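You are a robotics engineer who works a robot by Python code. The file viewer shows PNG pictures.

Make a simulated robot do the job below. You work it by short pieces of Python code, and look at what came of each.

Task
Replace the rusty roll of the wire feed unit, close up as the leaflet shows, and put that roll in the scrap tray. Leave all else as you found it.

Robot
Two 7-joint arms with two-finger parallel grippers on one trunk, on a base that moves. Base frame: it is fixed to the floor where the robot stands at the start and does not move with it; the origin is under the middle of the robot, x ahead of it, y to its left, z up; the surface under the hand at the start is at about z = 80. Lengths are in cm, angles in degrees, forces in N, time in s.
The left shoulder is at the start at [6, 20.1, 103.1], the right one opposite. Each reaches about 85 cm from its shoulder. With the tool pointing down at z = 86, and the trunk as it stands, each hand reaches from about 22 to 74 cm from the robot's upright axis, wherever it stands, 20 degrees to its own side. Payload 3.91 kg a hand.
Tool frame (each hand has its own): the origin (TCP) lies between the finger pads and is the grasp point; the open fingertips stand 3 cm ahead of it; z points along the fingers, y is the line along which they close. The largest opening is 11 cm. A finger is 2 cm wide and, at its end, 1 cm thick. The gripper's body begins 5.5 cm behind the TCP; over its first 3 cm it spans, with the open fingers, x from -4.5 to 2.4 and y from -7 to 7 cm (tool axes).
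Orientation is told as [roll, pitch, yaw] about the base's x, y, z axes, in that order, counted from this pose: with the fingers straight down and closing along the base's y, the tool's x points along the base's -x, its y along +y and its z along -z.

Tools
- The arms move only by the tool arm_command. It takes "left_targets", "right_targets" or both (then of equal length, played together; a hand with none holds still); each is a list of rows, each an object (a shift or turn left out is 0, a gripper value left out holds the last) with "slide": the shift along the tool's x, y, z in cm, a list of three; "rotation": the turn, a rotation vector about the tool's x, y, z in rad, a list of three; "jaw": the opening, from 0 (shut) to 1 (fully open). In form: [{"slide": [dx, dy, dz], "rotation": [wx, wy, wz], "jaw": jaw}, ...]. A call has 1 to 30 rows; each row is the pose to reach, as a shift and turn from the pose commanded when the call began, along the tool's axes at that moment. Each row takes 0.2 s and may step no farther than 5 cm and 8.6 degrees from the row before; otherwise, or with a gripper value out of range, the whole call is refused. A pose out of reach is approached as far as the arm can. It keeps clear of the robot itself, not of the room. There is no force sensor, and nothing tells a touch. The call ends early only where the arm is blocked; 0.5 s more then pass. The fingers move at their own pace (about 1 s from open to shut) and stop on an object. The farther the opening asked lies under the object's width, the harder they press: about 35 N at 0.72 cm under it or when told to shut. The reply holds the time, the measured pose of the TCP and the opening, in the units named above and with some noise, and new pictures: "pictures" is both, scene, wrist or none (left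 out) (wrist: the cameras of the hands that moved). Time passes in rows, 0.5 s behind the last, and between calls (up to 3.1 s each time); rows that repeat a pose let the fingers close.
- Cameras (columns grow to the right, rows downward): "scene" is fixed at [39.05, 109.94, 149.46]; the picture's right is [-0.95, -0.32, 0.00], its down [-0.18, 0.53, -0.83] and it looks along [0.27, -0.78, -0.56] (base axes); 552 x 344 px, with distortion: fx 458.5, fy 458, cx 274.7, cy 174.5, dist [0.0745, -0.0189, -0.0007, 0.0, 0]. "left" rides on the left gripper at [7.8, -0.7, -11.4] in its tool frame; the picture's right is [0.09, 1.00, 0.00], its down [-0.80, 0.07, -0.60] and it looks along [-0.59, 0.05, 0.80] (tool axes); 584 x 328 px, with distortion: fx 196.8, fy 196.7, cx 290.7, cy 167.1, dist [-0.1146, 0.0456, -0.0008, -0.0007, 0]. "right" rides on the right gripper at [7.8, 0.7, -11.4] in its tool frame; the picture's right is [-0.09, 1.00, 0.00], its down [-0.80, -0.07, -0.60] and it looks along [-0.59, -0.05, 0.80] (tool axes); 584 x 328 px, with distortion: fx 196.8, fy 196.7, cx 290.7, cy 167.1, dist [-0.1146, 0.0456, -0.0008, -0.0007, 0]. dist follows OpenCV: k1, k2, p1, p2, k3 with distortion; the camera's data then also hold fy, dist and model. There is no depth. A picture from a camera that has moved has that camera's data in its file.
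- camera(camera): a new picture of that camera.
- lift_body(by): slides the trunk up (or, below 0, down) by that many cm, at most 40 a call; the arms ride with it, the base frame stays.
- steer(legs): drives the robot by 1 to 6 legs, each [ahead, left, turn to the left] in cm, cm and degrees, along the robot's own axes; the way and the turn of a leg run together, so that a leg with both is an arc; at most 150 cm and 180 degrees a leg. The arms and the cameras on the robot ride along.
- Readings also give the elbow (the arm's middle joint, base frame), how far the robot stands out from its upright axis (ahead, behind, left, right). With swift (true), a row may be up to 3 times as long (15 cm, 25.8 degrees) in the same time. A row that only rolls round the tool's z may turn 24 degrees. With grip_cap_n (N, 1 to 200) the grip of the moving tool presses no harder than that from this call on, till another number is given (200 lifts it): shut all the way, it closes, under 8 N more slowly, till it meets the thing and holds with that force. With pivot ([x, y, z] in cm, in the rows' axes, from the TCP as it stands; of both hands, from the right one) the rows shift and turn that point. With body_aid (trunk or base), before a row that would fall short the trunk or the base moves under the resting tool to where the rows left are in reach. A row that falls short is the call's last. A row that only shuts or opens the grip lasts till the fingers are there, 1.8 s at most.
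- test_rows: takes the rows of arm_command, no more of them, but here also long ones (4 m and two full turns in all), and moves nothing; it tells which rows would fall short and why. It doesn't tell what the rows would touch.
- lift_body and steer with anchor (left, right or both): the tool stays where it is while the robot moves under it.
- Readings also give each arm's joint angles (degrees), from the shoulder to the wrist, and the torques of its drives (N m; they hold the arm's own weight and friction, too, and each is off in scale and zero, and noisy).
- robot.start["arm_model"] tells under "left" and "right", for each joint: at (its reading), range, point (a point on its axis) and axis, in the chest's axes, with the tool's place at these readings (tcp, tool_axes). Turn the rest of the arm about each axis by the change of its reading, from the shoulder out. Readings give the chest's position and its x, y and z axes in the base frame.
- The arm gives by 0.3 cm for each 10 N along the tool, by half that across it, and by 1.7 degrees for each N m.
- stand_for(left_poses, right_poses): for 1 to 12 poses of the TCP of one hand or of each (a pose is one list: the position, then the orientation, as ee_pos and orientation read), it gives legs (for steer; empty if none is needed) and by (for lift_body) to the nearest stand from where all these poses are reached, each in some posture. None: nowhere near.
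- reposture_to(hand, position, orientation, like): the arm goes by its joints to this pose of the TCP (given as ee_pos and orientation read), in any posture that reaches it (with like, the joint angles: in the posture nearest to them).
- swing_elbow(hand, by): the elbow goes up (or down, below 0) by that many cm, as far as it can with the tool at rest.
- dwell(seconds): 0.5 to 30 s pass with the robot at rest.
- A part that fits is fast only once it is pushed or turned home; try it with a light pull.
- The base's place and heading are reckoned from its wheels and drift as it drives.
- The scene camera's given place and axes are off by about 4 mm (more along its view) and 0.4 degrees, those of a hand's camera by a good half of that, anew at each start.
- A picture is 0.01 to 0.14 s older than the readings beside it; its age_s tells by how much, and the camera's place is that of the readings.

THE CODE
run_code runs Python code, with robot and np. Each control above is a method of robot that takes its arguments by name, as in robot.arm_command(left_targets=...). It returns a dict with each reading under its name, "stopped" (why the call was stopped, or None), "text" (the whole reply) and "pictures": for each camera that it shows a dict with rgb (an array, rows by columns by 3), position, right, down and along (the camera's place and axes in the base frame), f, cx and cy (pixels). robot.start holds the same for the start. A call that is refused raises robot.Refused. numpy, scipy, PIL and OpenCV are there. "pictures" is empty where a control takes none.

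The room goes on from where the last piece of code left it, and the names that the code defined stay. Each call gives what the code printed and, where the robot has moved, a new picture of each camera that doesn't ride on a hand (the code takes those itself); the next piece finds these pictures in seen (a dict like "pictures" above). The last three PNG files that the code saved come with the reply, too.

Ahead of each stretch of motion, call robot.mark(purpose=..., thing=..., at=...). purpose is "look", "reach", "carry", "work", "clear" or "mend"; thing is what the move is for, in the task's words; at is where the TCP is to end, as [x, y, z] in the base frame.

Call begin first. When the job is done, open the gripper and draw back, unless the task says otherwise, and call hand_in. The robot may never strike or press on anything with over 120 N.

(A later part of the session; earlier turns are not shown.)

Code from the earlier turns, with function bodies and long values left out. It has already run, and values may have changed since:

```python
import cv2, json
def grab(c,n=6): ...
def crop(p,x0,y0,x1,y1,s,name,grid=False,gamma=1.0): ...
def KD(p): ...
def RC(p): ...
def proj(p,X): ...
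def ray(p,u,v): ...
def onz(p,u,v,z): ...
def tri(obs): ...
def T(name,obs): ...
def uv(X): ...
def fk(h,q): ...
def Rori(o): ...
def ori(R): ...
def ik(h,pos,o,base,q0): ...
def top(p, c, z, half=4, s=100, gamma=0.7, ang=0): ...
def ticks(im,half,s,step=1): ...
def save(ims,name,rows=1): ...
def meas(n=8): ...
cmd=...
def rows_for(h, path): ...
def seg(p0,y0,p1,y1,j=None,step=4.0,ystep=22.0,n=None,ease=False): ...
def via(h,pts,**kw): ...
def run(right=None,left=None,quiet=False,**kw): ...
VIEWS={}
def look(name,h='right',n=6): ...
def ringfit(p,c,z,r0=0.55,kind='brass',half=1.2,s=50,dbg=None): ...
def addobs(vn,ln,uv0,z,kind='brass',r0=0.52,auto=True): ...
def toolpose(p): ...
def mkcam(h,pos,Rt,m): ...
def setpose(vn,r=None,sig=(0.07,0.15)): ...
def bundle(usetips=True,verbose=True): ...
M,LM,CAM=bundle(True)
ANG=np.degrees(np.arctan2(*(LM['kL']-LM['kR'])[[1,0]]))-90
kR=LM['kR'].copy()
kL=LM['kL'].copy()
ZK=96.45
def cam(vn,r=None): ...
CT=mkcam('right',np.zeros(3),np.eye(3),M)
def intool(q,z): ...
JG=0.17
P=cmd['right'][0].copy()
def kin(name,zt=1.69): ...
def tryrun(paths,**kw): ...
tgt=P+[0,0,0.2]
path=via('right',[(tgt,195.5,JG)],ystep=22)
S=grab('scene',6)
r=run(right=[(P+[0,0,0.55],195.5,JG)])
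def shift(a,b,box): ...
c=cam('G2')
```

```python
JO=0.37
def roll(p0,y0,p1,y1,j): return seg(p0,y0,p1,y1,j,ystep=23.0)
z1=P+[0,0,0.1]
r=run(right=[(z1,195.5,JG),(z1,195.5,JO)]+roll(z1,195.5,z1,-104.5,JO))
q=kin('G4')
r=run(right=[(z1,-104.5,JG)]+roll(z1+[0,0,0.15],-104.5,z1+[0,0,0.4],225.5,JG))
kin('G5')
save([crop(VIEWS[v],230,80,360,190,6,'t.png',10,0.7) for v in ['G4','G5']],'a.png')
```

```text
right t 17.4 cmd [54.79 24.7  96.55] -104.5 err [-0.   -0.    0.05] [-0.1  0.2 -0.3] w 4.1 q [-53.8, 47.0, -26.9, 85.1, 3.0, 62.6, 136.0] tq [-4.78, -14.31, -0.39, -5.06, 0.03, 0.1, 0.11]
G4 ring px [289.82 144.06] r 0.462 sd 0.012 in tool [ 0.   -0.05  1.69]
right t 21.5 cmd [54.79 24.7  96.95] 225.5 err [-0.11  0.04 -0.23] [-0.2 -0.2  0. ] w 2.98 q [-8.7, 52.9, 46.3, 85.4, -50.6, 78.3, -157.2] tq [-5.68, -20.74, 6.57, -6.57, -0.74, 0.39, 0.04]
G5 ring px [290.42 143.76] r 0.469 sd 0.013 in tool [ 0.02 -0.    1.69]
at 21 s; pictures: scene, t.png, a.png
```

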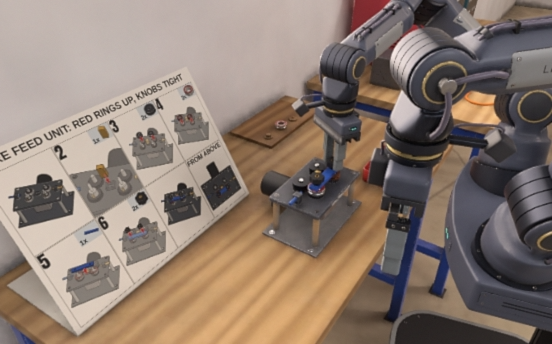

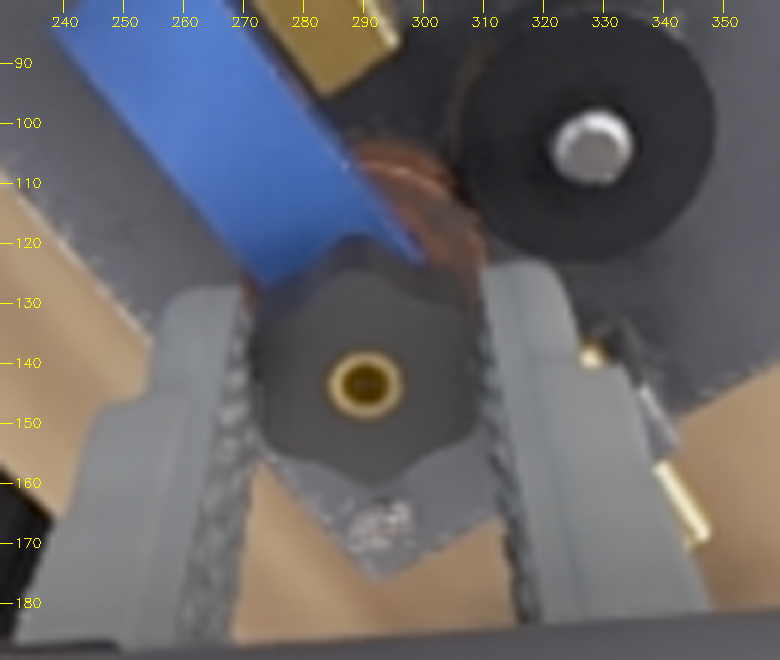

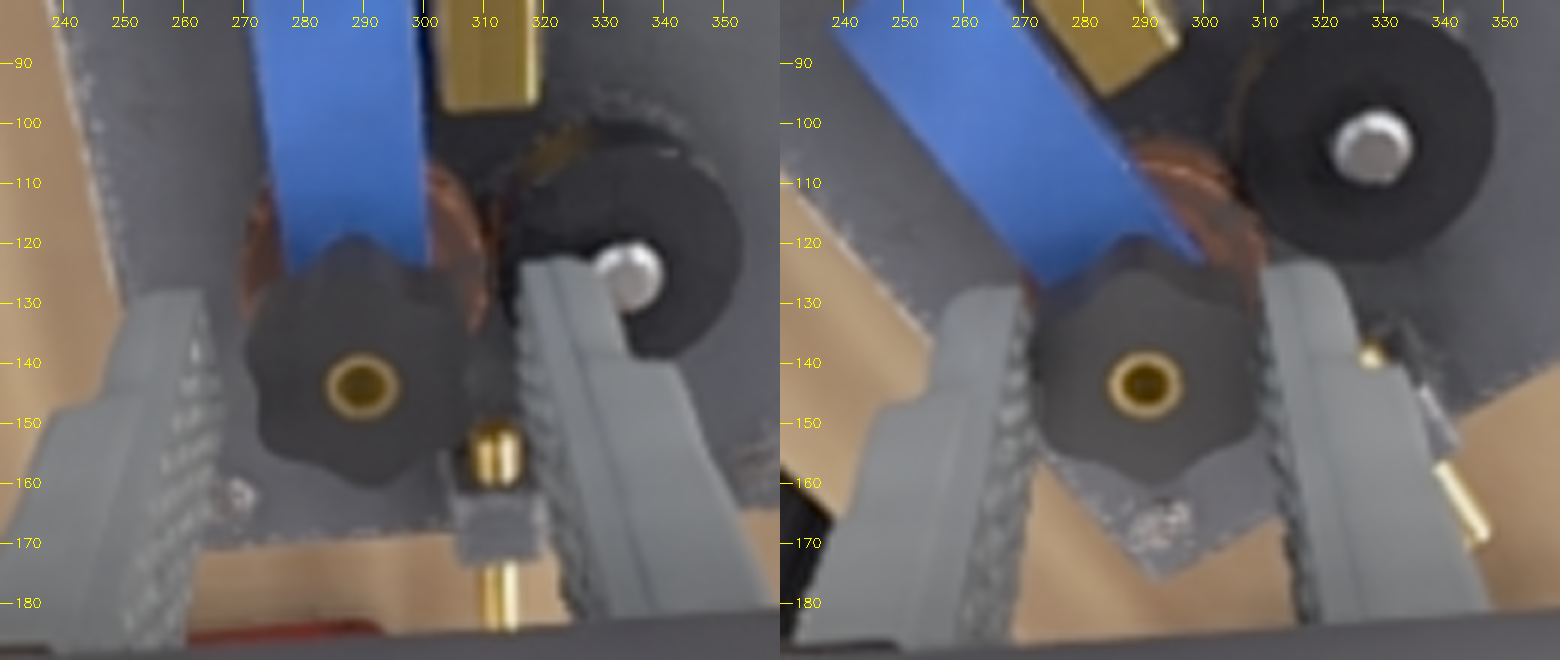

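```python
tot=630
def unstroke(P,tot,name):
    z1=P+[0,0,0.1*tot/360+0.02]; y=cmd['right'][2]
    r=run(right=[(z1,y,JG),(z1,y,JO)]+roll(z1,y,z1,-134.5,JO))
    r=run(right=[(z1,-134.5,JG)]+roll(z1+[0,0,0.2],-134.5,z1+[0,0,0.45],225.5,JG))
    kin(name); return tot+360,r
tot,r=unstroke(P,tot,'G6')
_=crop(VIEWS['G6'],230,80,360,190,6,'a.png',10,0.7)
```

```text
right t 25.8 cmd [54.79 24.7  96.64] -134.5 err [-0.01 -0.01  0.12] [ 0.1  0.3 -0.3] w 4.09 q [-57.9, 48.7, -33.9, 84.9, 8.9, 63.2, 161.5] tq [-4.6, -14.97, -0.76, -4.65, -0.04, -0.04, 0.08]
Traceback (most recent call last):
  File "code24", line 8, in <module>
    tot,r=unstroke(P,tot,'G6')
          ~~~~~~~~^^^^^^^^^^^^
  File "code24", line 6, in unstroke
    r=run(right=[(z1,-134.5,JG)]+roll(z1+[0,0,0.2],-134.5,z1+[0,0,0.45],225.5,JG))
  File "code12", line 30, in run
    r=robot.arm_command(**args,**kw)
Refused: row 2 steps farther than a row can; nothing moved
at 26 s; pictures: scene
```

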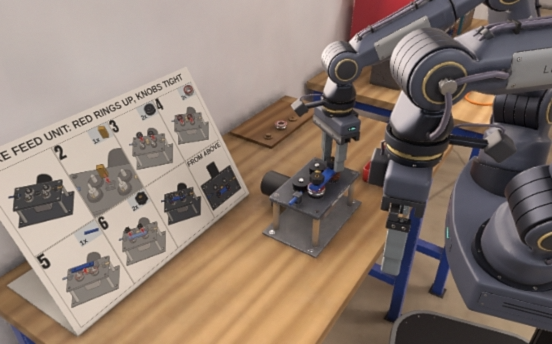

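```python
def turnout(z1,y0=-134.5,y1=225.5):
    n=int(np.ceil(abs(y1-y0)/23.0)); rows=[(z1,y0,JG)]
    for i in range(1,n+1):
        rows.append((z1+[0,0,min(0.1*i,0.25)+0.17*i/n],y0+(y1-y0)*i/n,JG))
    return rows
def unstroke(P,tot,name):
    z1=P+[0,0,0.1*tot/360+0.02]; y=cmd['right'][2]
    r=run(right=[(z1,y,JG),(z1,y,JO)]+roll(z1,y,z1,-134.5,JO))
    r=run(right=turnout(z1))
    kin(name); return tot+360,r
r=run(right=turnout(cmd['right'][0].copy())); tot=990
kin('G6')
_=crop(VIEWS['G6'],230,80,360,190,6,'a.png',10,0.7)
```

```text
right t 30.3 cmd [54.79 24.7  97.06] 225.5 err [ 0.02 -0.02 -0.22] [-0.4  0.4  0.2] w 2.99 q [-8.9, 53.2, 46.3, 84.7, -50.2, 79.1, -157.8] tq [-5.58, -20.37, 6.71, -7.08, -1.0, -0.23, 0.07]
G6 ring px [290.39 143.89] r 0.466 sd 0.014 in tool [ 0.01 -0.    1.69]
at 30 s; pictures: scene, a.png
```

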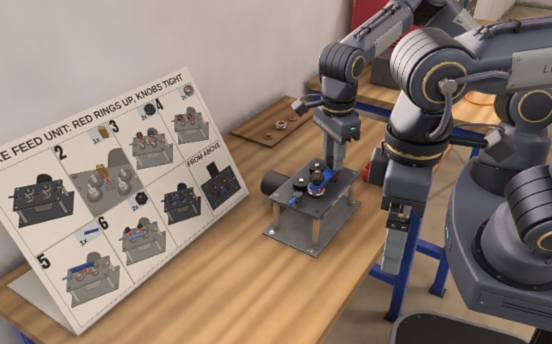

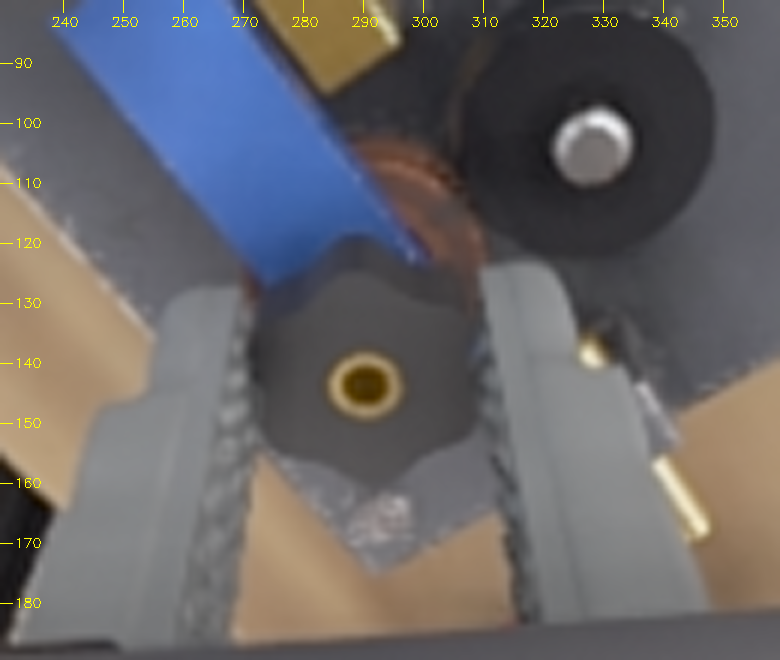

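```python
tot,r=unstroke(P,tot,'G7'); print(tot)
_=crop(VIEWS['G7'],230,80,360,190,6,'a.png',10,0.7)
```

```text
right t 34.5 cmd [54.79 24.7  96.75] -134.5 err [ 0.02 -0.02  0.1 ] [-0.   0.3 -0.5] w 4.08 q [-58.2, 48.7, -34.1, 84.9, 8.9, 63.4, 162.0] tq [-4.74, -14.1, -1.21, -4.68, 0.08, -0.01, 0.1]
right t 38.8 cmd [54.79 24.7  97.17] 225.5 err [-0.14  0.09 -0.19] [0.2 0.1 0.1] w 2.96 q [-9.0, 52.5, 45.8, 85.0, -49.7, 78.3, -157.9] tq [-5.07, -20.74, 6.35, -5.26, -0.27, 0.76, 0.03]
G7 ring px [290.48 144.61] r 0.459 sd 0.015 in tool [-0.05 -0.    1.69]
1350
at 39 s; pictures: scene, a.png
```

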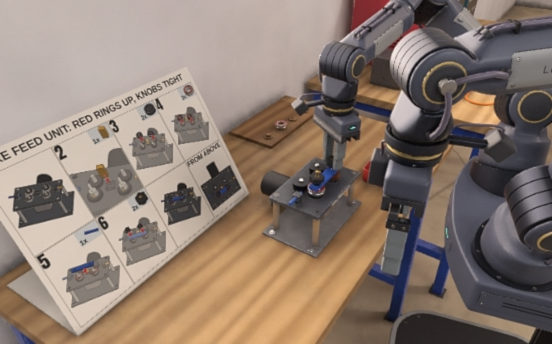

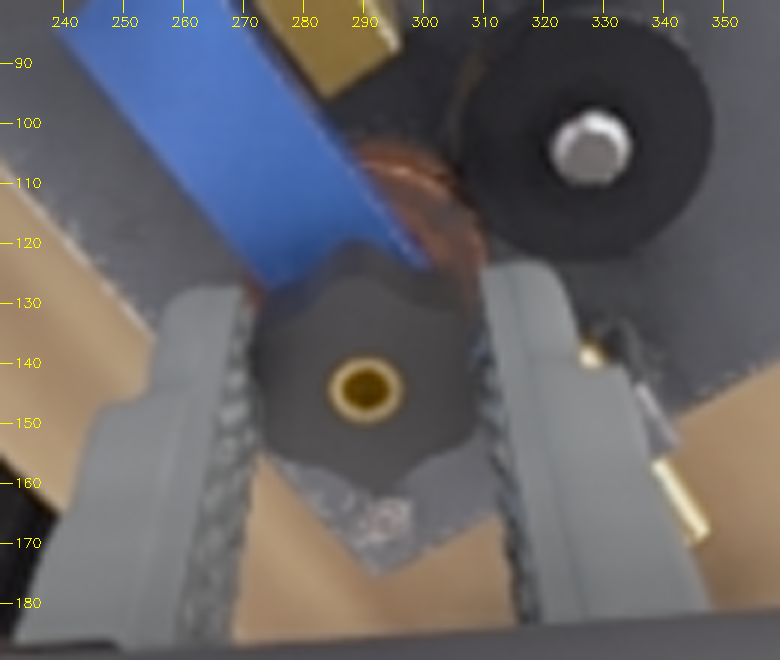

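```python
r=run(right=[(cmd['right'][0]+[0,0,0.3],225.5,JG)])
kin('G8')
print(shift('G7','G8',(316,92,342,116)),shift('G7','G8',(270,75,300,100)))
for a in ['G5','G6','G7','G8']: print(a,shift('G5',a,(316,92,342,116)),shift('G5',a,(270,60,300,100)),toolpose(VIEWS[a])[0])
```

```text
right t 39.1 cmd [54.79 24.7  97.47] 225.5 err [-0.13  0.09 -0.48] [0.1 0.1 0.1] w 2.96 q [-9.0, 52.5, 45.8, 84.9, -49.6, 78.4, -158.0] tq [-6.24, -22.68, 6.83, -7.3, -0.68, 0.63, 0.03]
G8 ring px [290.49 144.59] r 0.461 sd 0.015 in tool [-0.05 -0.    1.69]
(array([0.02, 0.07], dtype=float32), 0.998) (array([0.04, 0.  ], dtype=float32), 0.996)
G5 (array([0., 0.], dtype=float32), 1.0) (array([0., 0.], dtype=float32), 1.0) [54.68 24.74 96.73]
G6 (array([ 0.05, -0.35], dtype=float32), 0.992) (array([ 0.22, -0.35], dtype=float32), 0.977) [54.73 24.71 96.85]
G7 (array([-0.27,  0.26], dtype=float32), 0.996) (array([0.35, 0.37], dtype=float32), 0.982) [54.77 24.78 96.92]
G8 (array([-0.26,  0.32], dtype=float32), 0.995) (array([0.39, 0.44], dtype=float32), 0.982) [54.78 24.78 96.92]
at 39 s; pictures: scene
```

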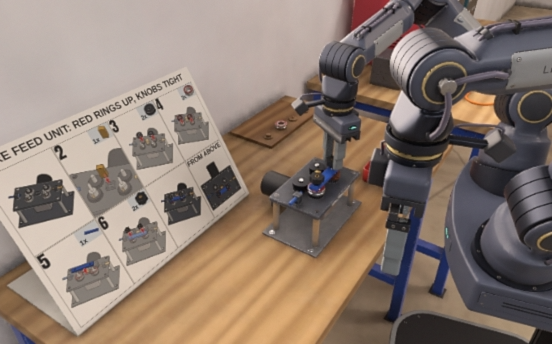

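```python
for i in range(2):
    tot,r=unstroke(P,tot,f'G{9+i}'); dz=r['right_ee_pos'][2]-cmd['right'][0][2]; dz2=toolpose(VIEWS[f'G{9+i}'])[0][2]-cmd['right'][0][2]
    print(tot,round(dz,2),round(dz2,2))
    if (dz+dz2)/2>-0.11: break
_=crop(VIEWS[f'G{9+i}'],230,80,360,190,6,'a.png',10,0.7)
```

```text
right t 43.6 cmd [54.79 24.7  96.84] -134.5 err [ 0.08  0.13 -0.05] [-0.   0.3 -0.4] w 4.06 q [-57.6, 48.4, -33.2, 84.7, 8.2, 63.5, 162.3] tq [-4.4, -14.67, -0.6, -4.88, -0.04, 0.03, 0.04]
right t 47.7 cmd [54.79 24.7  97.27] 225.5 err [-0.01 -0.04  0.02] [0.1 0.2 0.1] w 2.97 q [-8.8, 52.7, 46.6, 84.5, -49.7, 79.3, -158.0] tq [-5.43, -16.14, 4.95, -3.5, 0.1, 0.16, 0.07]
G9 ring px [290.4  143.57] r 0.469 sd 0.015 in tool [ 0.04 -0.    1.69]
1710 0.02 0.03
at 48 s; pictures: scene, a.png
```

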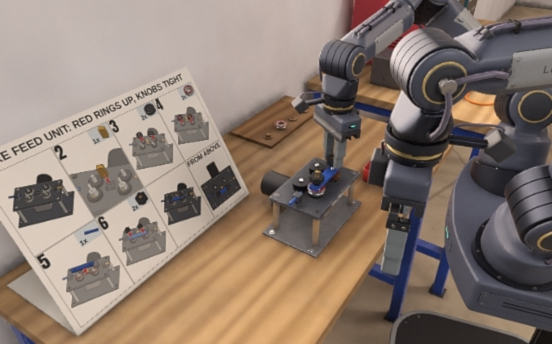

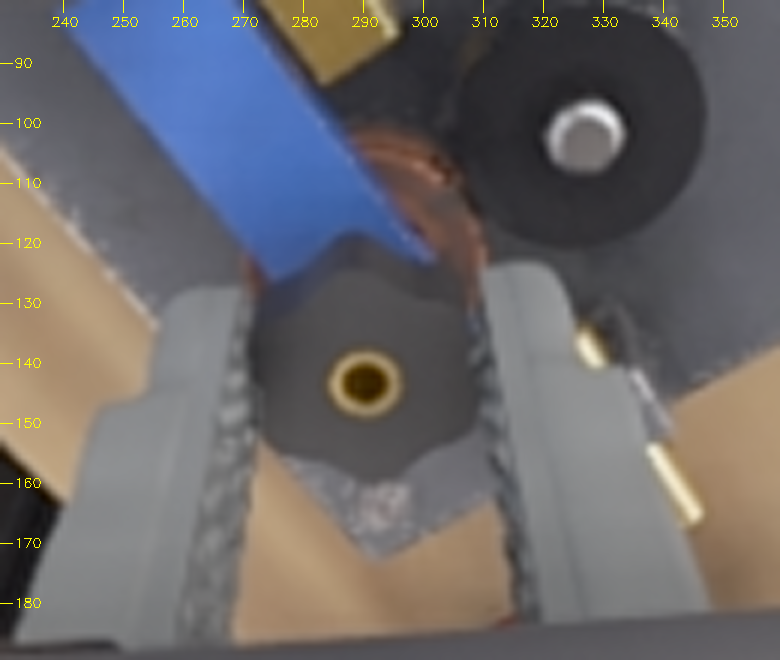

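```python
th=np.radians(ANG); U=np.array([np.cos(th),np.sin(th),0]); V=np.array([-np.sin(th),np.cos(th),0])
def W(u,v,z): return u*U+v*V+np.array([0,0,z])
print(uv(kR),uv(kL))
spotR=W(53,21,0); spotL=W(60,21,0); print(spotR,spotL)
robot.mark(purpose='carry',thing='right knob',at=[float(spotR[0]),float(spotR[1]),83.8])
r=run(right=via('right',[([P[0],P[1],98.5],225.5,JG),([P[0],P[1],100.8],208.5,JG)],ystep=8.5))
kin('G10'); S=grab('scene',8)
c=crop(S,305,130,360,190,18,'b.png',5,0.6)
_=crop(VIEWS['G10'],230,60,360,190,8,'a.png',10,0.7)
```

```text
[46.75 37.77 94.77] [46.75 44.93 94.74]
[56.59  6.89  0.  ] [63.36  5.12  0.  ]
right t 48.8 cmd [ 54.79  24.7  100.8 ] 208.5 err [ 0.08  0.03 -0.04] [ 0.   0.1 -0. ] w 2.97 q [-11.7, 49.0, 44.5, 81.2, -45.4, 82.4, -143.7] tq [-5.92, -15.7, 4.25, -3.71, -0.08, 0.15, 0.11]
G10 ring px [290.47 143.58] r 0.472 sd 0.014 in tool [0.04 0.   1.69]
at 49 s; pictures: scene, b.png, a.png
```

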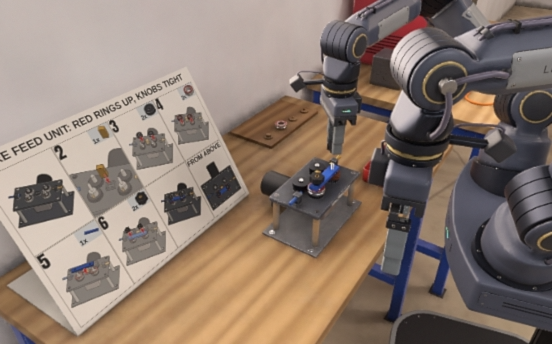

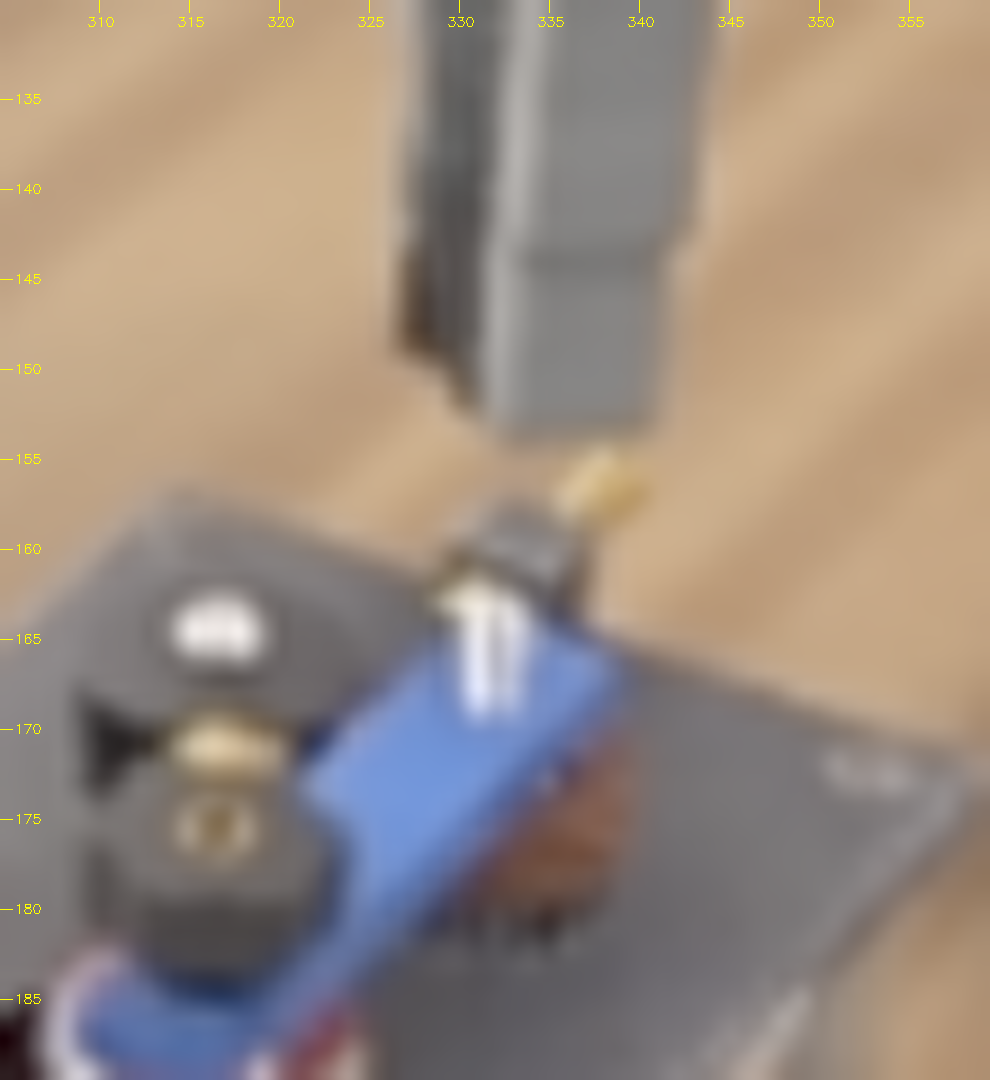

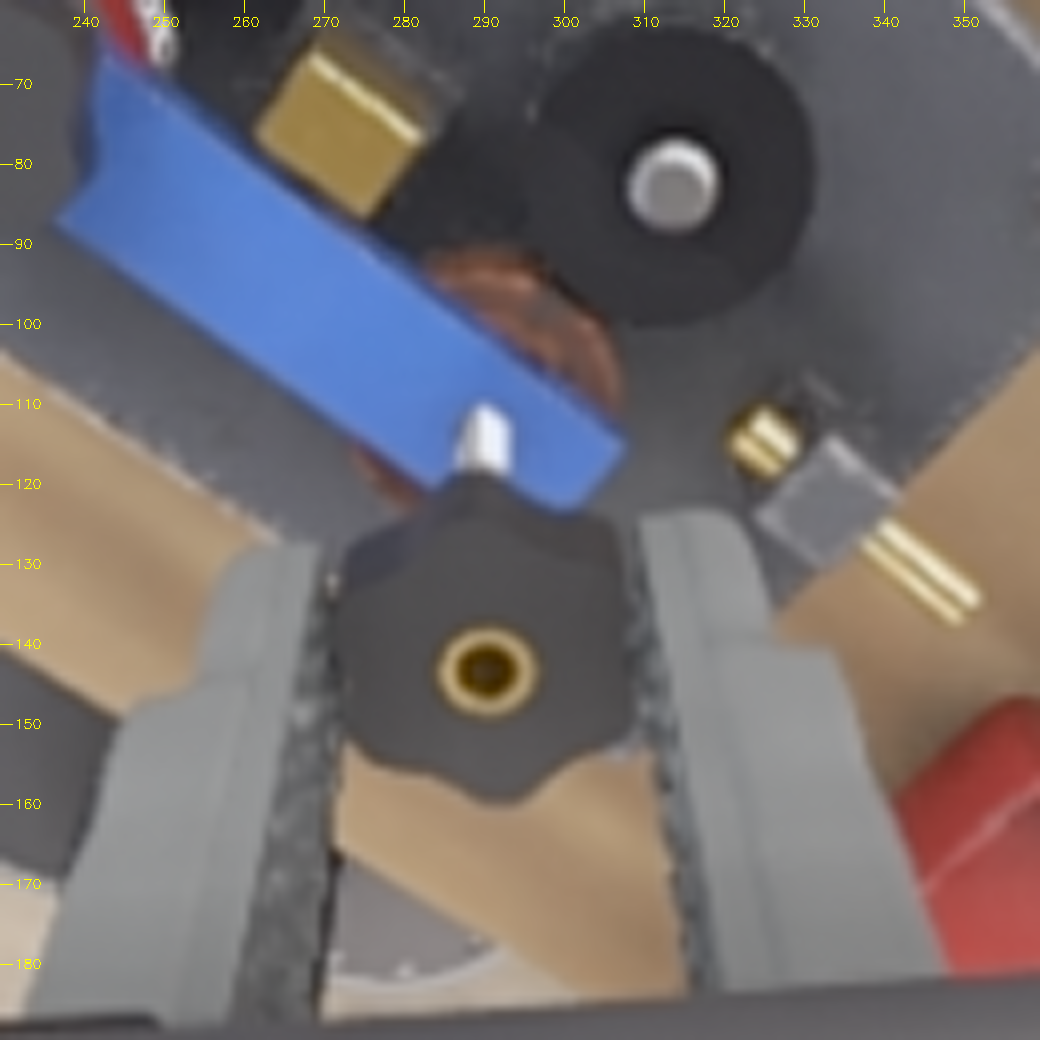

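```python
c=cam('G10',r)
T('bar BR',[(c,307.7,115.2),(CAM['R1'],320.7,128.3)])
for z in [92.4,92.6,92.8]: print(z,uv(onz(c,307.7,115.2,z))-uv(kR),uv(onz(c,290.2,112.7,z))-uv(kR))
def bez(h,ctrl,y1,j,n=None,ystep=8.5,step=4.0,yend=1.0,ystart=0.0):
    pts=[cmd[h][0]]+[np.array(c,float) for c in ctrl]; y0=cmd[h][2]
    ts=np.linspace(0,1,400); B=[np.tile(p,(400,1)) for p in pts]
    while len(B)>1: B=[(1-ts)[:,None]*a+ts[:,None]*b for a,b in zip(B[:-1],B[1:])]
    B=B[0]; s=np.r_[0,np.cumsum(np.linalg.norm(np.diff(B,axis=0),axis=1))]
    if n is None: n=int(max(np.ceil(s[-1]/step),np.ceil(abs(y1-y0)/ystep/(yend-ystart)-1e-6),1))
    out=[]
    for i in range(1,n+1):
        f=i/n; p=np.array([np.interp(f*s[-1],s,B[:,k]) for k in range(3)])
        out.append((p,y0+(y1-y0)*np.clip((f-ystart)/(yend-ystart),0,1),j))
    return out
up=lambda p,z: np.array([p[0],p[1],z])
path=bez('right',[up(spotR,102),up(spotR,100),up(spotR,86.5)],75.5,JG)
print([tuple(uv(p[0]).round(1)) for p in path][::2])
r=run(right=path+[(up(spotR,84.6),75.5,JG)])
kin('G11'); S=grab('scene',6)
_=crop(VIEWS['G11'],0,0,584,220,3,'a.png',20,0.8)
_=crop(S,305,110,400,190,12,'b.png',5,0.7)
```

```text
bar BR [55.41 22.88 92.87] [array([0.84, 0.02]), array([ 0.46, -0.24])]
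92.4 [ 0.88 -1.69 -2.37] [-0.05 -0.06 -2.37]
92.6 [ 0.93 -1.62 -2.17] [ 0.02 -0.02 -2.17]
92.8 [ 0.99 -1.56 -1.97] [ 0.08  0.03 -1.97]
[(np.float64(47.4), np.float64(36.1), np.float64(100.9)), (np.float64(48.7), np.float64(32.6), np.float64(101.1)), (np.float64(49.9), np.float64(29.2), np.float64(101.1)), (np.float64(51.2), np.float64(25.8), np.float64(100.6)), (np.float64(52.3), np.float64(22.8), np.float64(98.9)), (np.float64(52.8), np.float64(21.4), np.float64(95.6)), (np.float64(53.0), np.float64(21.1), np.float64(92.0)), (np.float64(53.0), np.float64(21.0), np.float64(88.3))]
right t 52.5 cmd [56.59  6.89 84.6 ] 75.5 err [-0.05  0.03  0.05] [-0.2  0.4 -0. ] w 2.97 q [-2.5, 43.1, 11.4, 102.4, -39.4, 46.9, -33.8] tq [-5.19, -14.95, 2.58, -2.48, -0.03, 0.06, 0.11]
G11 ring px [290.43 143.48] r 0.44 sd 0.016 in tool [0.05 0.   1.69]
at 52 s; pictures: scene, a.png, b.png
```

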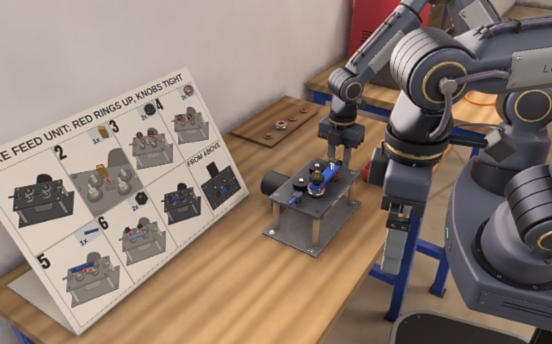

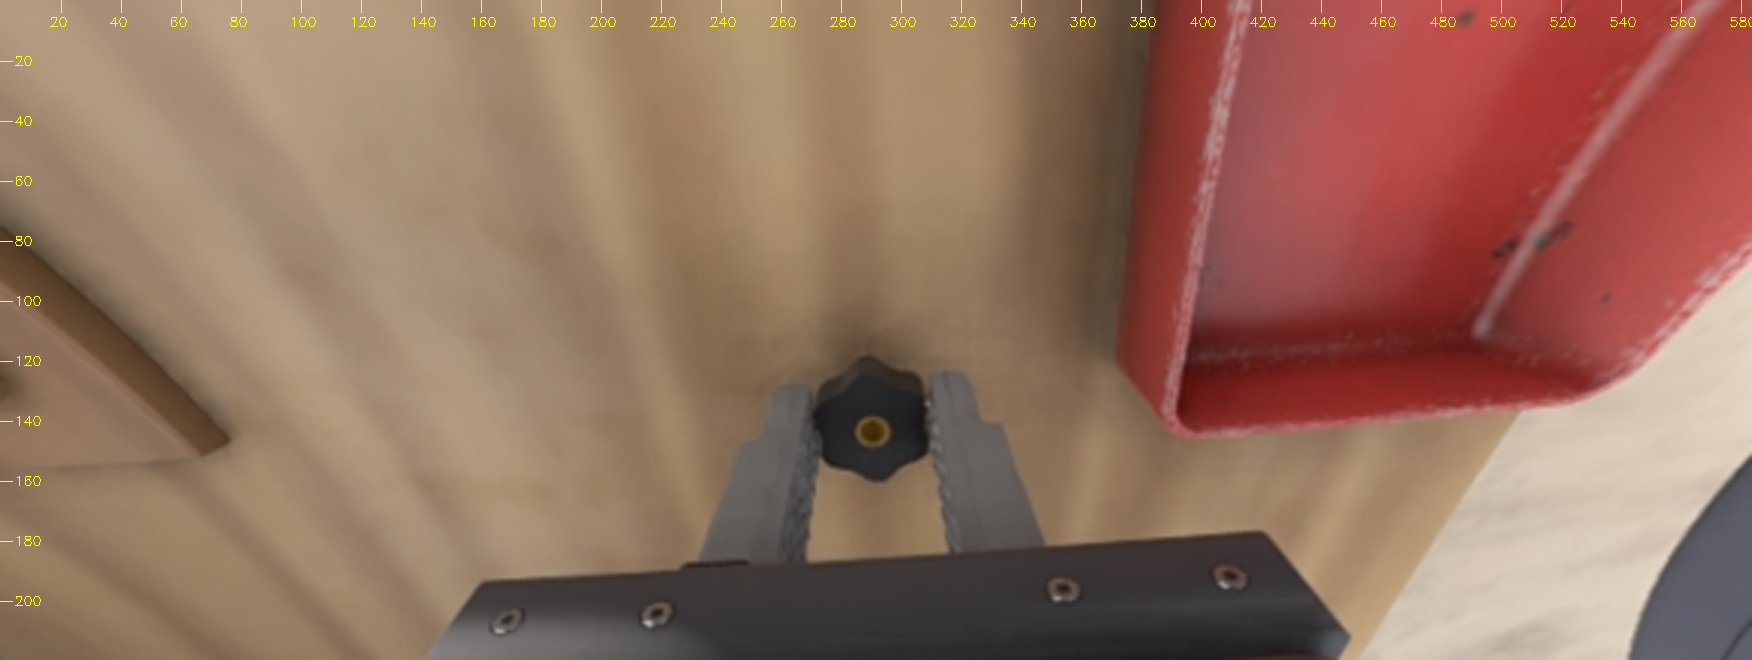

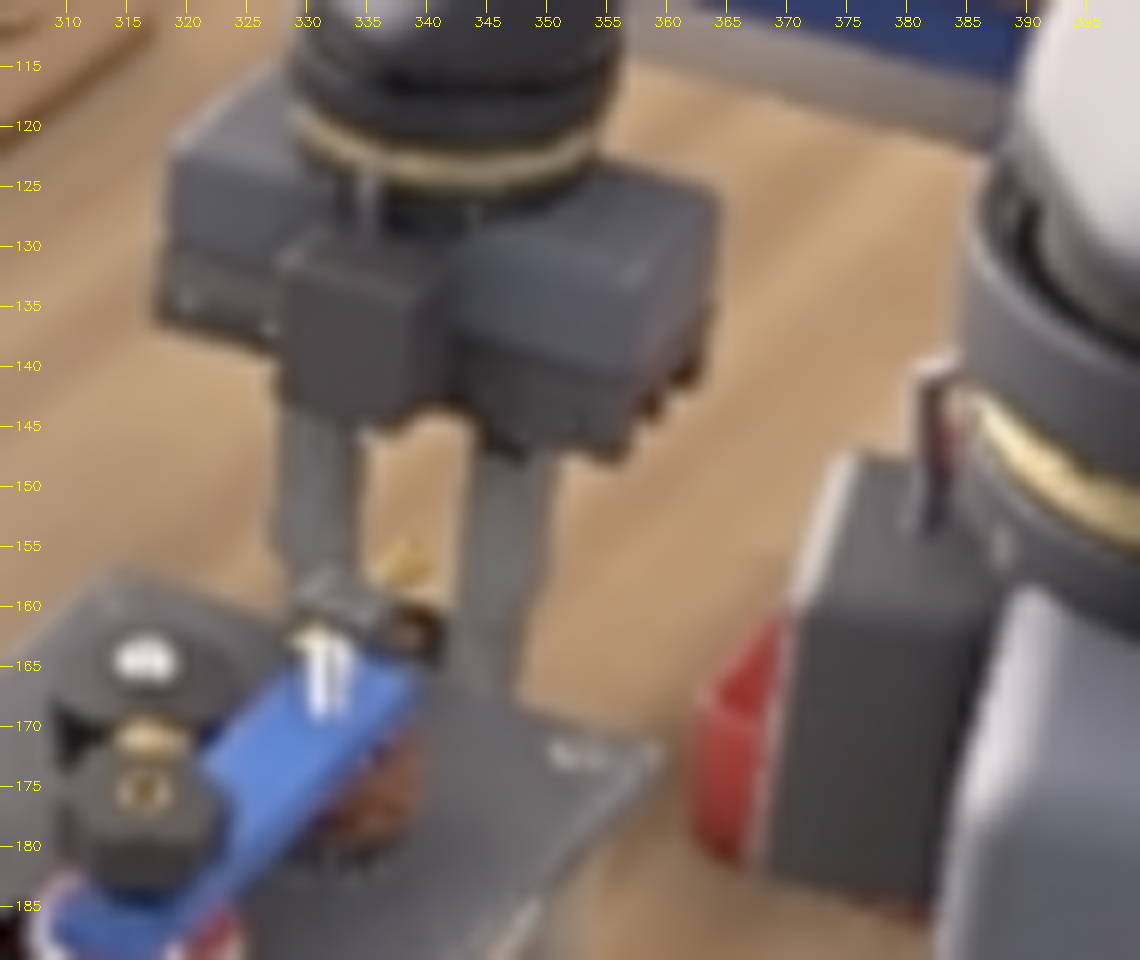

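```python
c=cam('G11',r)
T('board corner bottom',[(c,76.5,146.5),(CAM['S0'],270.5,148.3)]);T('board corner top',[(c,68,151.7),(CAM['S0'],270.5,145.6)])
r=run(right=[(up(spotR,84.0),75.5,JG),(up(spotR,83.6),75.5,JG)])
kin('G12'); print(toolpose(VIEWS['G12'])[0])
```

```text
board corner bottom [77.51  1.38 80.03] [array([-2.01,  0.41]), array([0.2 , 0.42])]
board corner top [77.48  1.43 80.97] [array([-2.42,  0.49]), array([0.21, 0.47])]
right t 53.1 cmd [56.59  6.89 83.6 ] 75.5 err [-0.06  0.01  0.16] [-0.2  0.4  0.1] w 2.97 q [-2.5, 44.2, 10.8, 102.5, -40.1, 45.6, -33.4] tq [-5.63, -15.23, 2.57, -2.5, -0.07, 0.04, 0.13]
G12 ring px [290.45 143.5 ] r 0.441 sd 0.016 in tool [0.04 0.   1.69]
[56.66  6.98 83.77]
at 53 s; pictures: scene
```

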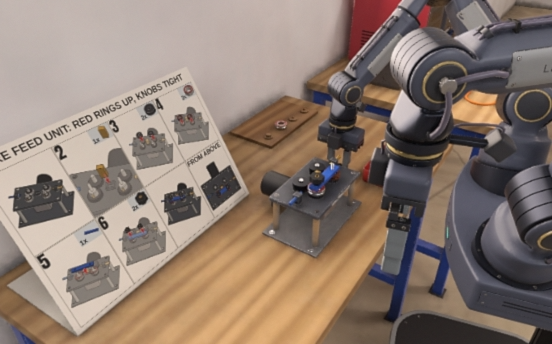

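```python
r=run(right=[(up(spotR,83.35),75.5,JG)])
kin('G13'); print(toolpose(VIEWS['G13'])[0]); print(shift('G11','G12',(20,90,100,160)),shift('G12','G13',(20,90,100,160)))
```

```text
right t 53.5 cmd [56.59  6.89 83.35] 75.5 err [-0.04 -0.04  0.39] [-0.1  0.3  0.1] w 2.97 q [-2.4, 44.2, 10.8, 102.6, -40.1, 45.5, -33.5] tq [-4.62, -13.37, 2.11, -2.33, -0.18, -0.05, 0.09]
G13 ring px [290.45 143.53] r 0.441 sd 0.016 in tool [0.04 0.   1.69]
[56.58  6.96 83.73]
(array([-12.03,   5.49], dtype=float32), 0.984) (array([0.61, 0.34], dtype=float32), 0.999)
at 54 s; pictures: scene
```

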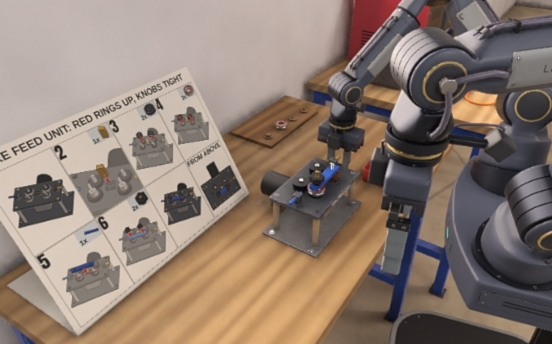

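```python
robot.mark(purpose='clear',thing='right knob',at=[float(spotR[0]),float(spotR[1]),87.0])
r=run(right=[(up(spotR,83.65),75.5,JG),(up(spotR,83.65),75.5,0.40)])
qq=kin('G14')
robot.mark(purpose='reach',thing='left knob',at=[float(kL[0]),float(kL[1]),96.45])
path=[(up(spotR,86.5),75.5,0.40)]
sv=[x.copy() if hasattr(x,'copy') else x for x in cmd['right']]
cmd['right'][0]=up(spotR,86.5); b=bez('right',[up(spotR,104),up(spotR,104),up(kL,104),up(kL,99.3)],-104.5,0.40); cmd['right']=sv
print([tuple(uv(p[0]).round(1).tolist()) for p in b])
r=run(right=path+b)
R5=look('R5'); c=cam('R5',r)
q,rad,sd=ringfit(c,kL,94.75,0.47); print(q,rad,onz(c,*q,94.75),'in tool',intool(q,99.3-94.75))
_=crop(R5,220,40,380,190,7,'a.png',10,0.7)
```

```text
right t 55.0 cmd [56.59  6.89 83.65] 75.5 err [-0.19 -0.11  0.09] [-0.2  0.4  0.1] w 4.4 q [-2.5, 44.1, 10.9, 102.5, -40.1, 45.7, -33.5] tq [-5.84, -14.71, 2.43, -2.54, -0.05, 0.05, 0.12]
G14 ring px [289.36 141.41] r 0.445 sd 0.014 in tool [ 0.23 -0.06  1.69]
[(53.0, 21.0, 88.2), (53.0, 21.0, 90.0), (53.0, 21.1, 91.7), (53.0, 21.1, 93.5), (52.9, 21.3, 95.2), (52.8, 21.7, 96.9), (52.7, 22.3, 98.5), (52.4, 23.2, 100.0), (52.1, 24.4, 101.1), (51.7, 25.9, 101.9), (51.3, 27.5, 102.4), (50.9, 29.2, 102.7), (50.4, 30.9, 102.9), (50.0, 32.6, 102.9), (49.5, 34.2, 102.9), (49.1, 35.9, 102.8), (48.7, 37.6, 102.6), (48.2, 39.3, 102.3), (47.8, 40.9, 102.0), (47.4, 42.5, 101.5), (47.0, 44.0, 100.7), (46.7, 44.9, 99.3)]
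right t 60.2 cmd [56.6  31.63 99.3 ] -104.5 err [-0.02  0.13  0.09] [-0.2 -0.1 -0.1] w 4.4 q [-50.0, 53.8, -15.0, 67.1, -3.6, 73.3, 145.8] tq [-4.88, -17.44, 0.32, -5.08, 0.03, -0.01, 0.05]
[290.36 129.3 ] 0.4703380947524534 [56.43 31.57 94.75] in tool [-0.15 -0.02  4.55]
at 60 s; pictures: scene, a.png
```

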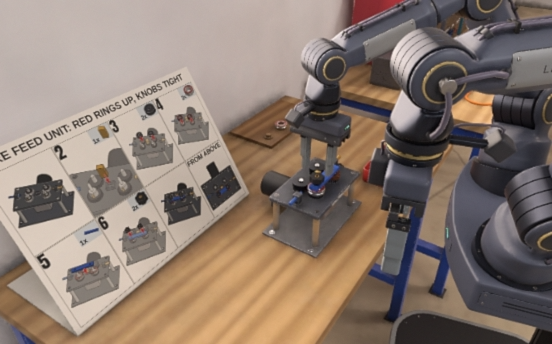

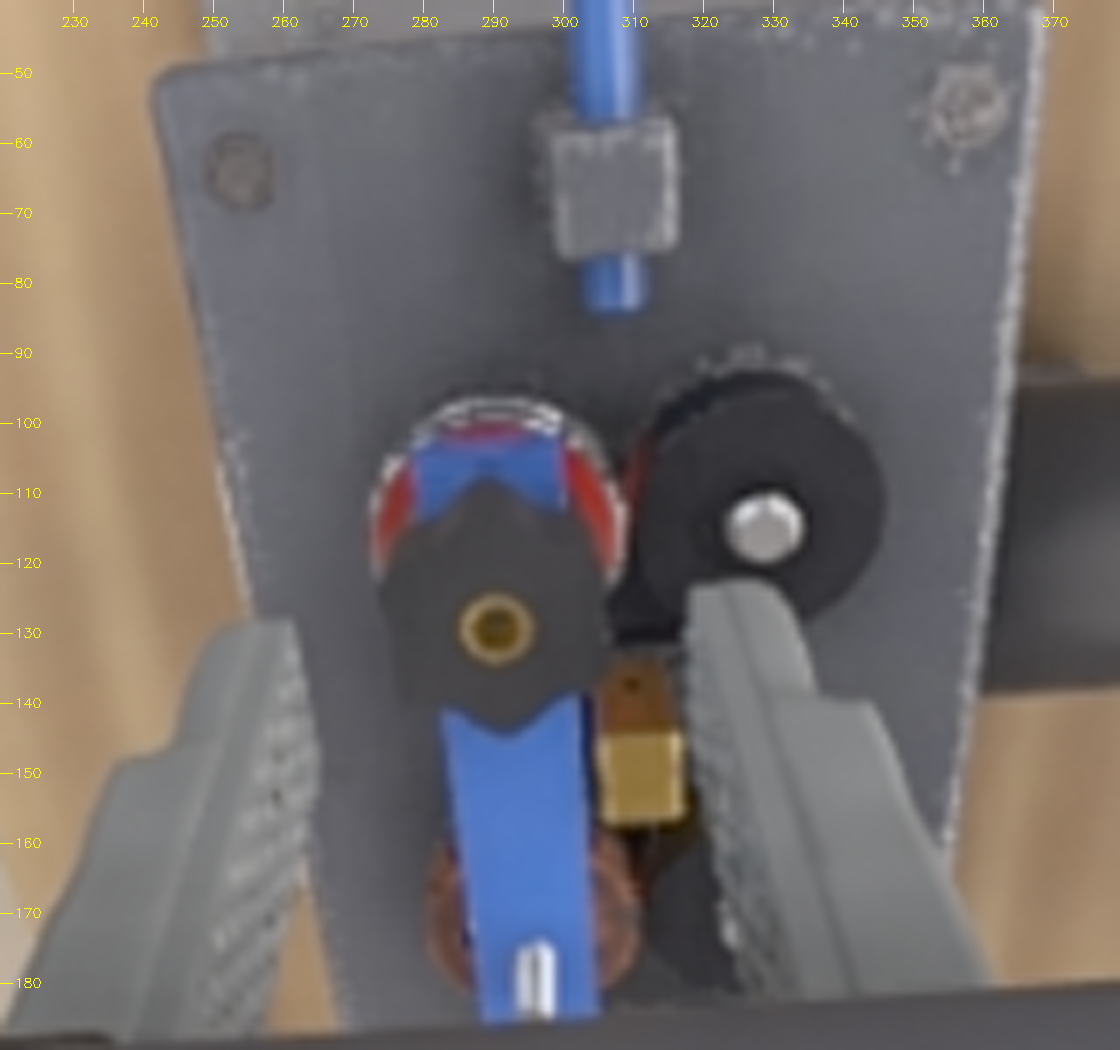

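```python
print(shift('G13','G14',(20,90,100,160)),shift('G13','G14',(370,90,420,150)))
save([crop(VIEWS[v],240,100,340,180,7,'t.png',10,0.7) for v in ['G13','G14']],'b.png')
PL=up(kL-0.1*V,ZK)
r=run(right=via('right',[(up(PL,97.6),-104.5,0.40),(PL,-104.5,0.40)]))
kin('H0'); print(toolpose(VIEWS['H0'])[0])
_=crop(VIEWS['H0'],220,60,380,190,7,'a.png',10,0.7)
```

```text
(array([ 0.38, -0.59], dtype=float32), 0.998) (array([-0.82, -1.17], dtype=float32), 0.993)
right t 61.0 cmd [56.58 31.53 96.45] -104.5 err [-0.09  0.08  0.09] [-0.3 -0.   0.1] w 4.4 q [-49.5, 55.0, -15.1, 70.4, -3.5, 68.6, 145.5] tq [-5.11, -17.17, 0.24, -4.97, 0.03, 0.02, 0.14]
H0 ring px [290.79 143.16] r 0.457 sd 0.011 in tool [0.07 0.03 1.69]
[56.59 31.51 96.44]
at 61 s; pictures: scene, t.png, b.png, a.png
```

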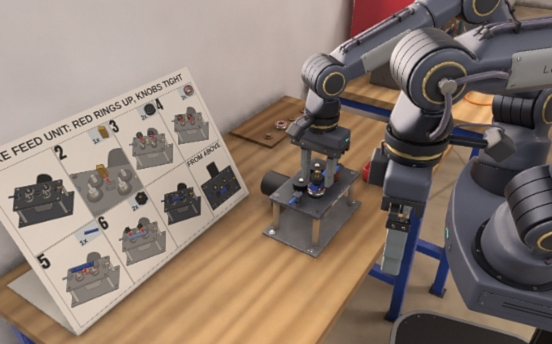

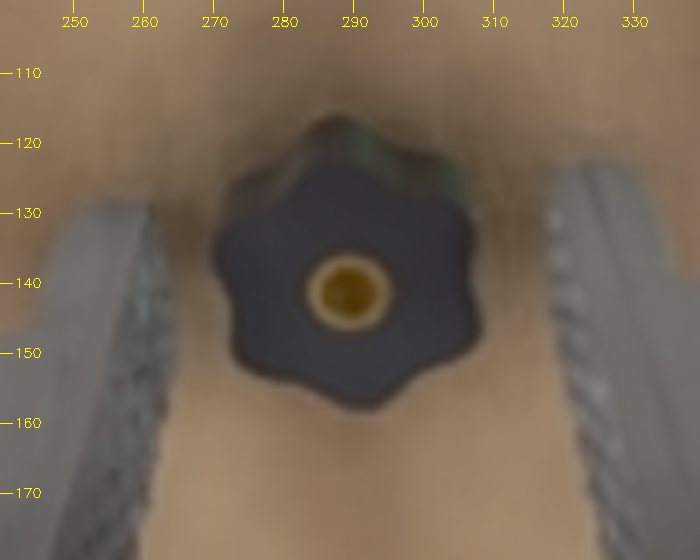

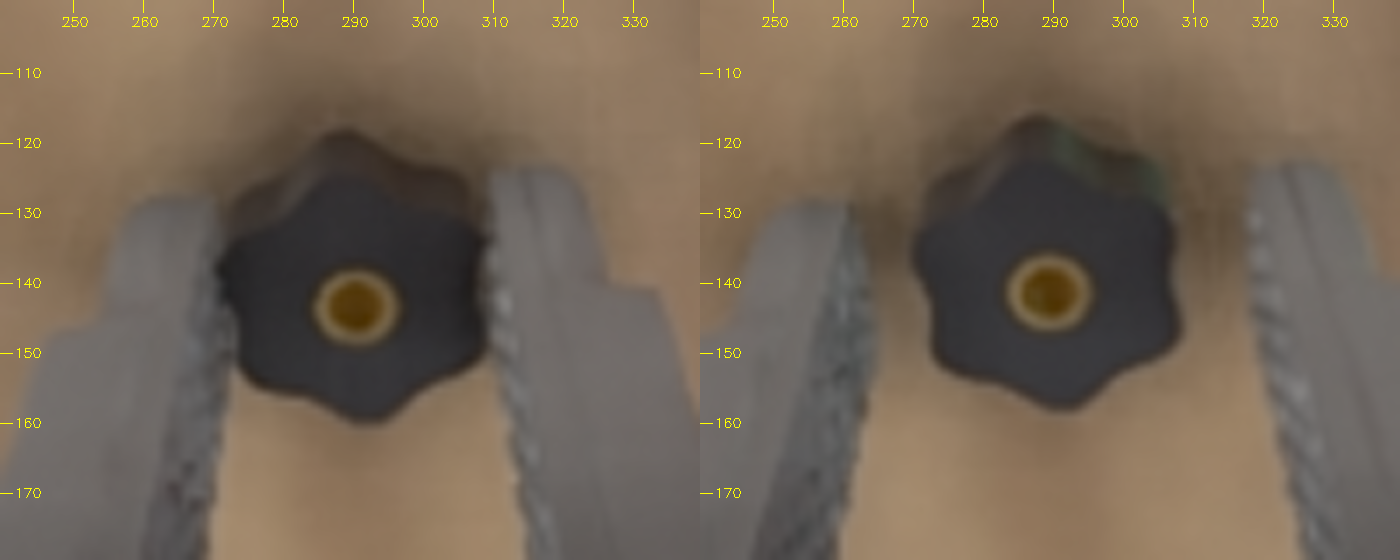

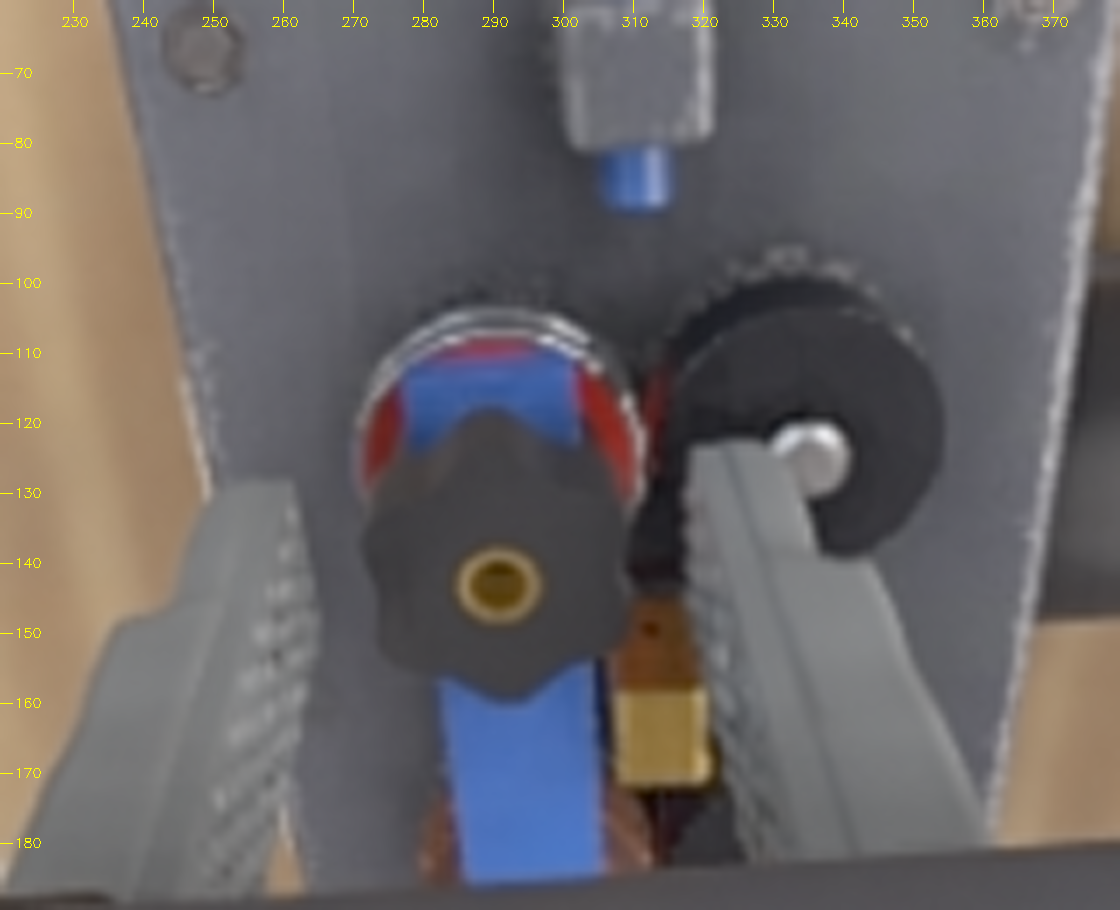

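```python
PL=PL+0.05*V
robot.mark(purpose='work',thing='left knob',at=[float(x) for x in PL])
rows=[(PL,-104.5,0.40),(PL,-104.5,JG)]+seg(PL,-104.5,PL,-84.5,JG,n=2)+roll(PL,-84.5,PL+[0,0,0.2],225.5,JG)
r=run(right=rows); totL=330
kin('H1'); print(r['right_elbow'])
_=crop(VIEWS['H1'],200,60,380,190,6,'a.png',10,0.7)
```

```text
right t 65.5 cmd [56.59 31.58 96.65] 225.5 err [-0.11  0.04 -0.02] [-0.1  0.1  0.3] w 2.96 q [-16.3, 64.2, 49.6, 70.2, -55.8, 85.1, -156.1] tq [-5.12, -20.09, 5.4, -4.41, -0.64, 0.34, 0.03]
H1 ring px [290.37 143.92] r 0.463 sd 0.014 in tool [ 0.01 -0.01  1.69]
[45.87, 2.19, 119.86]
at 65 s; pictures: scene, a.png
```

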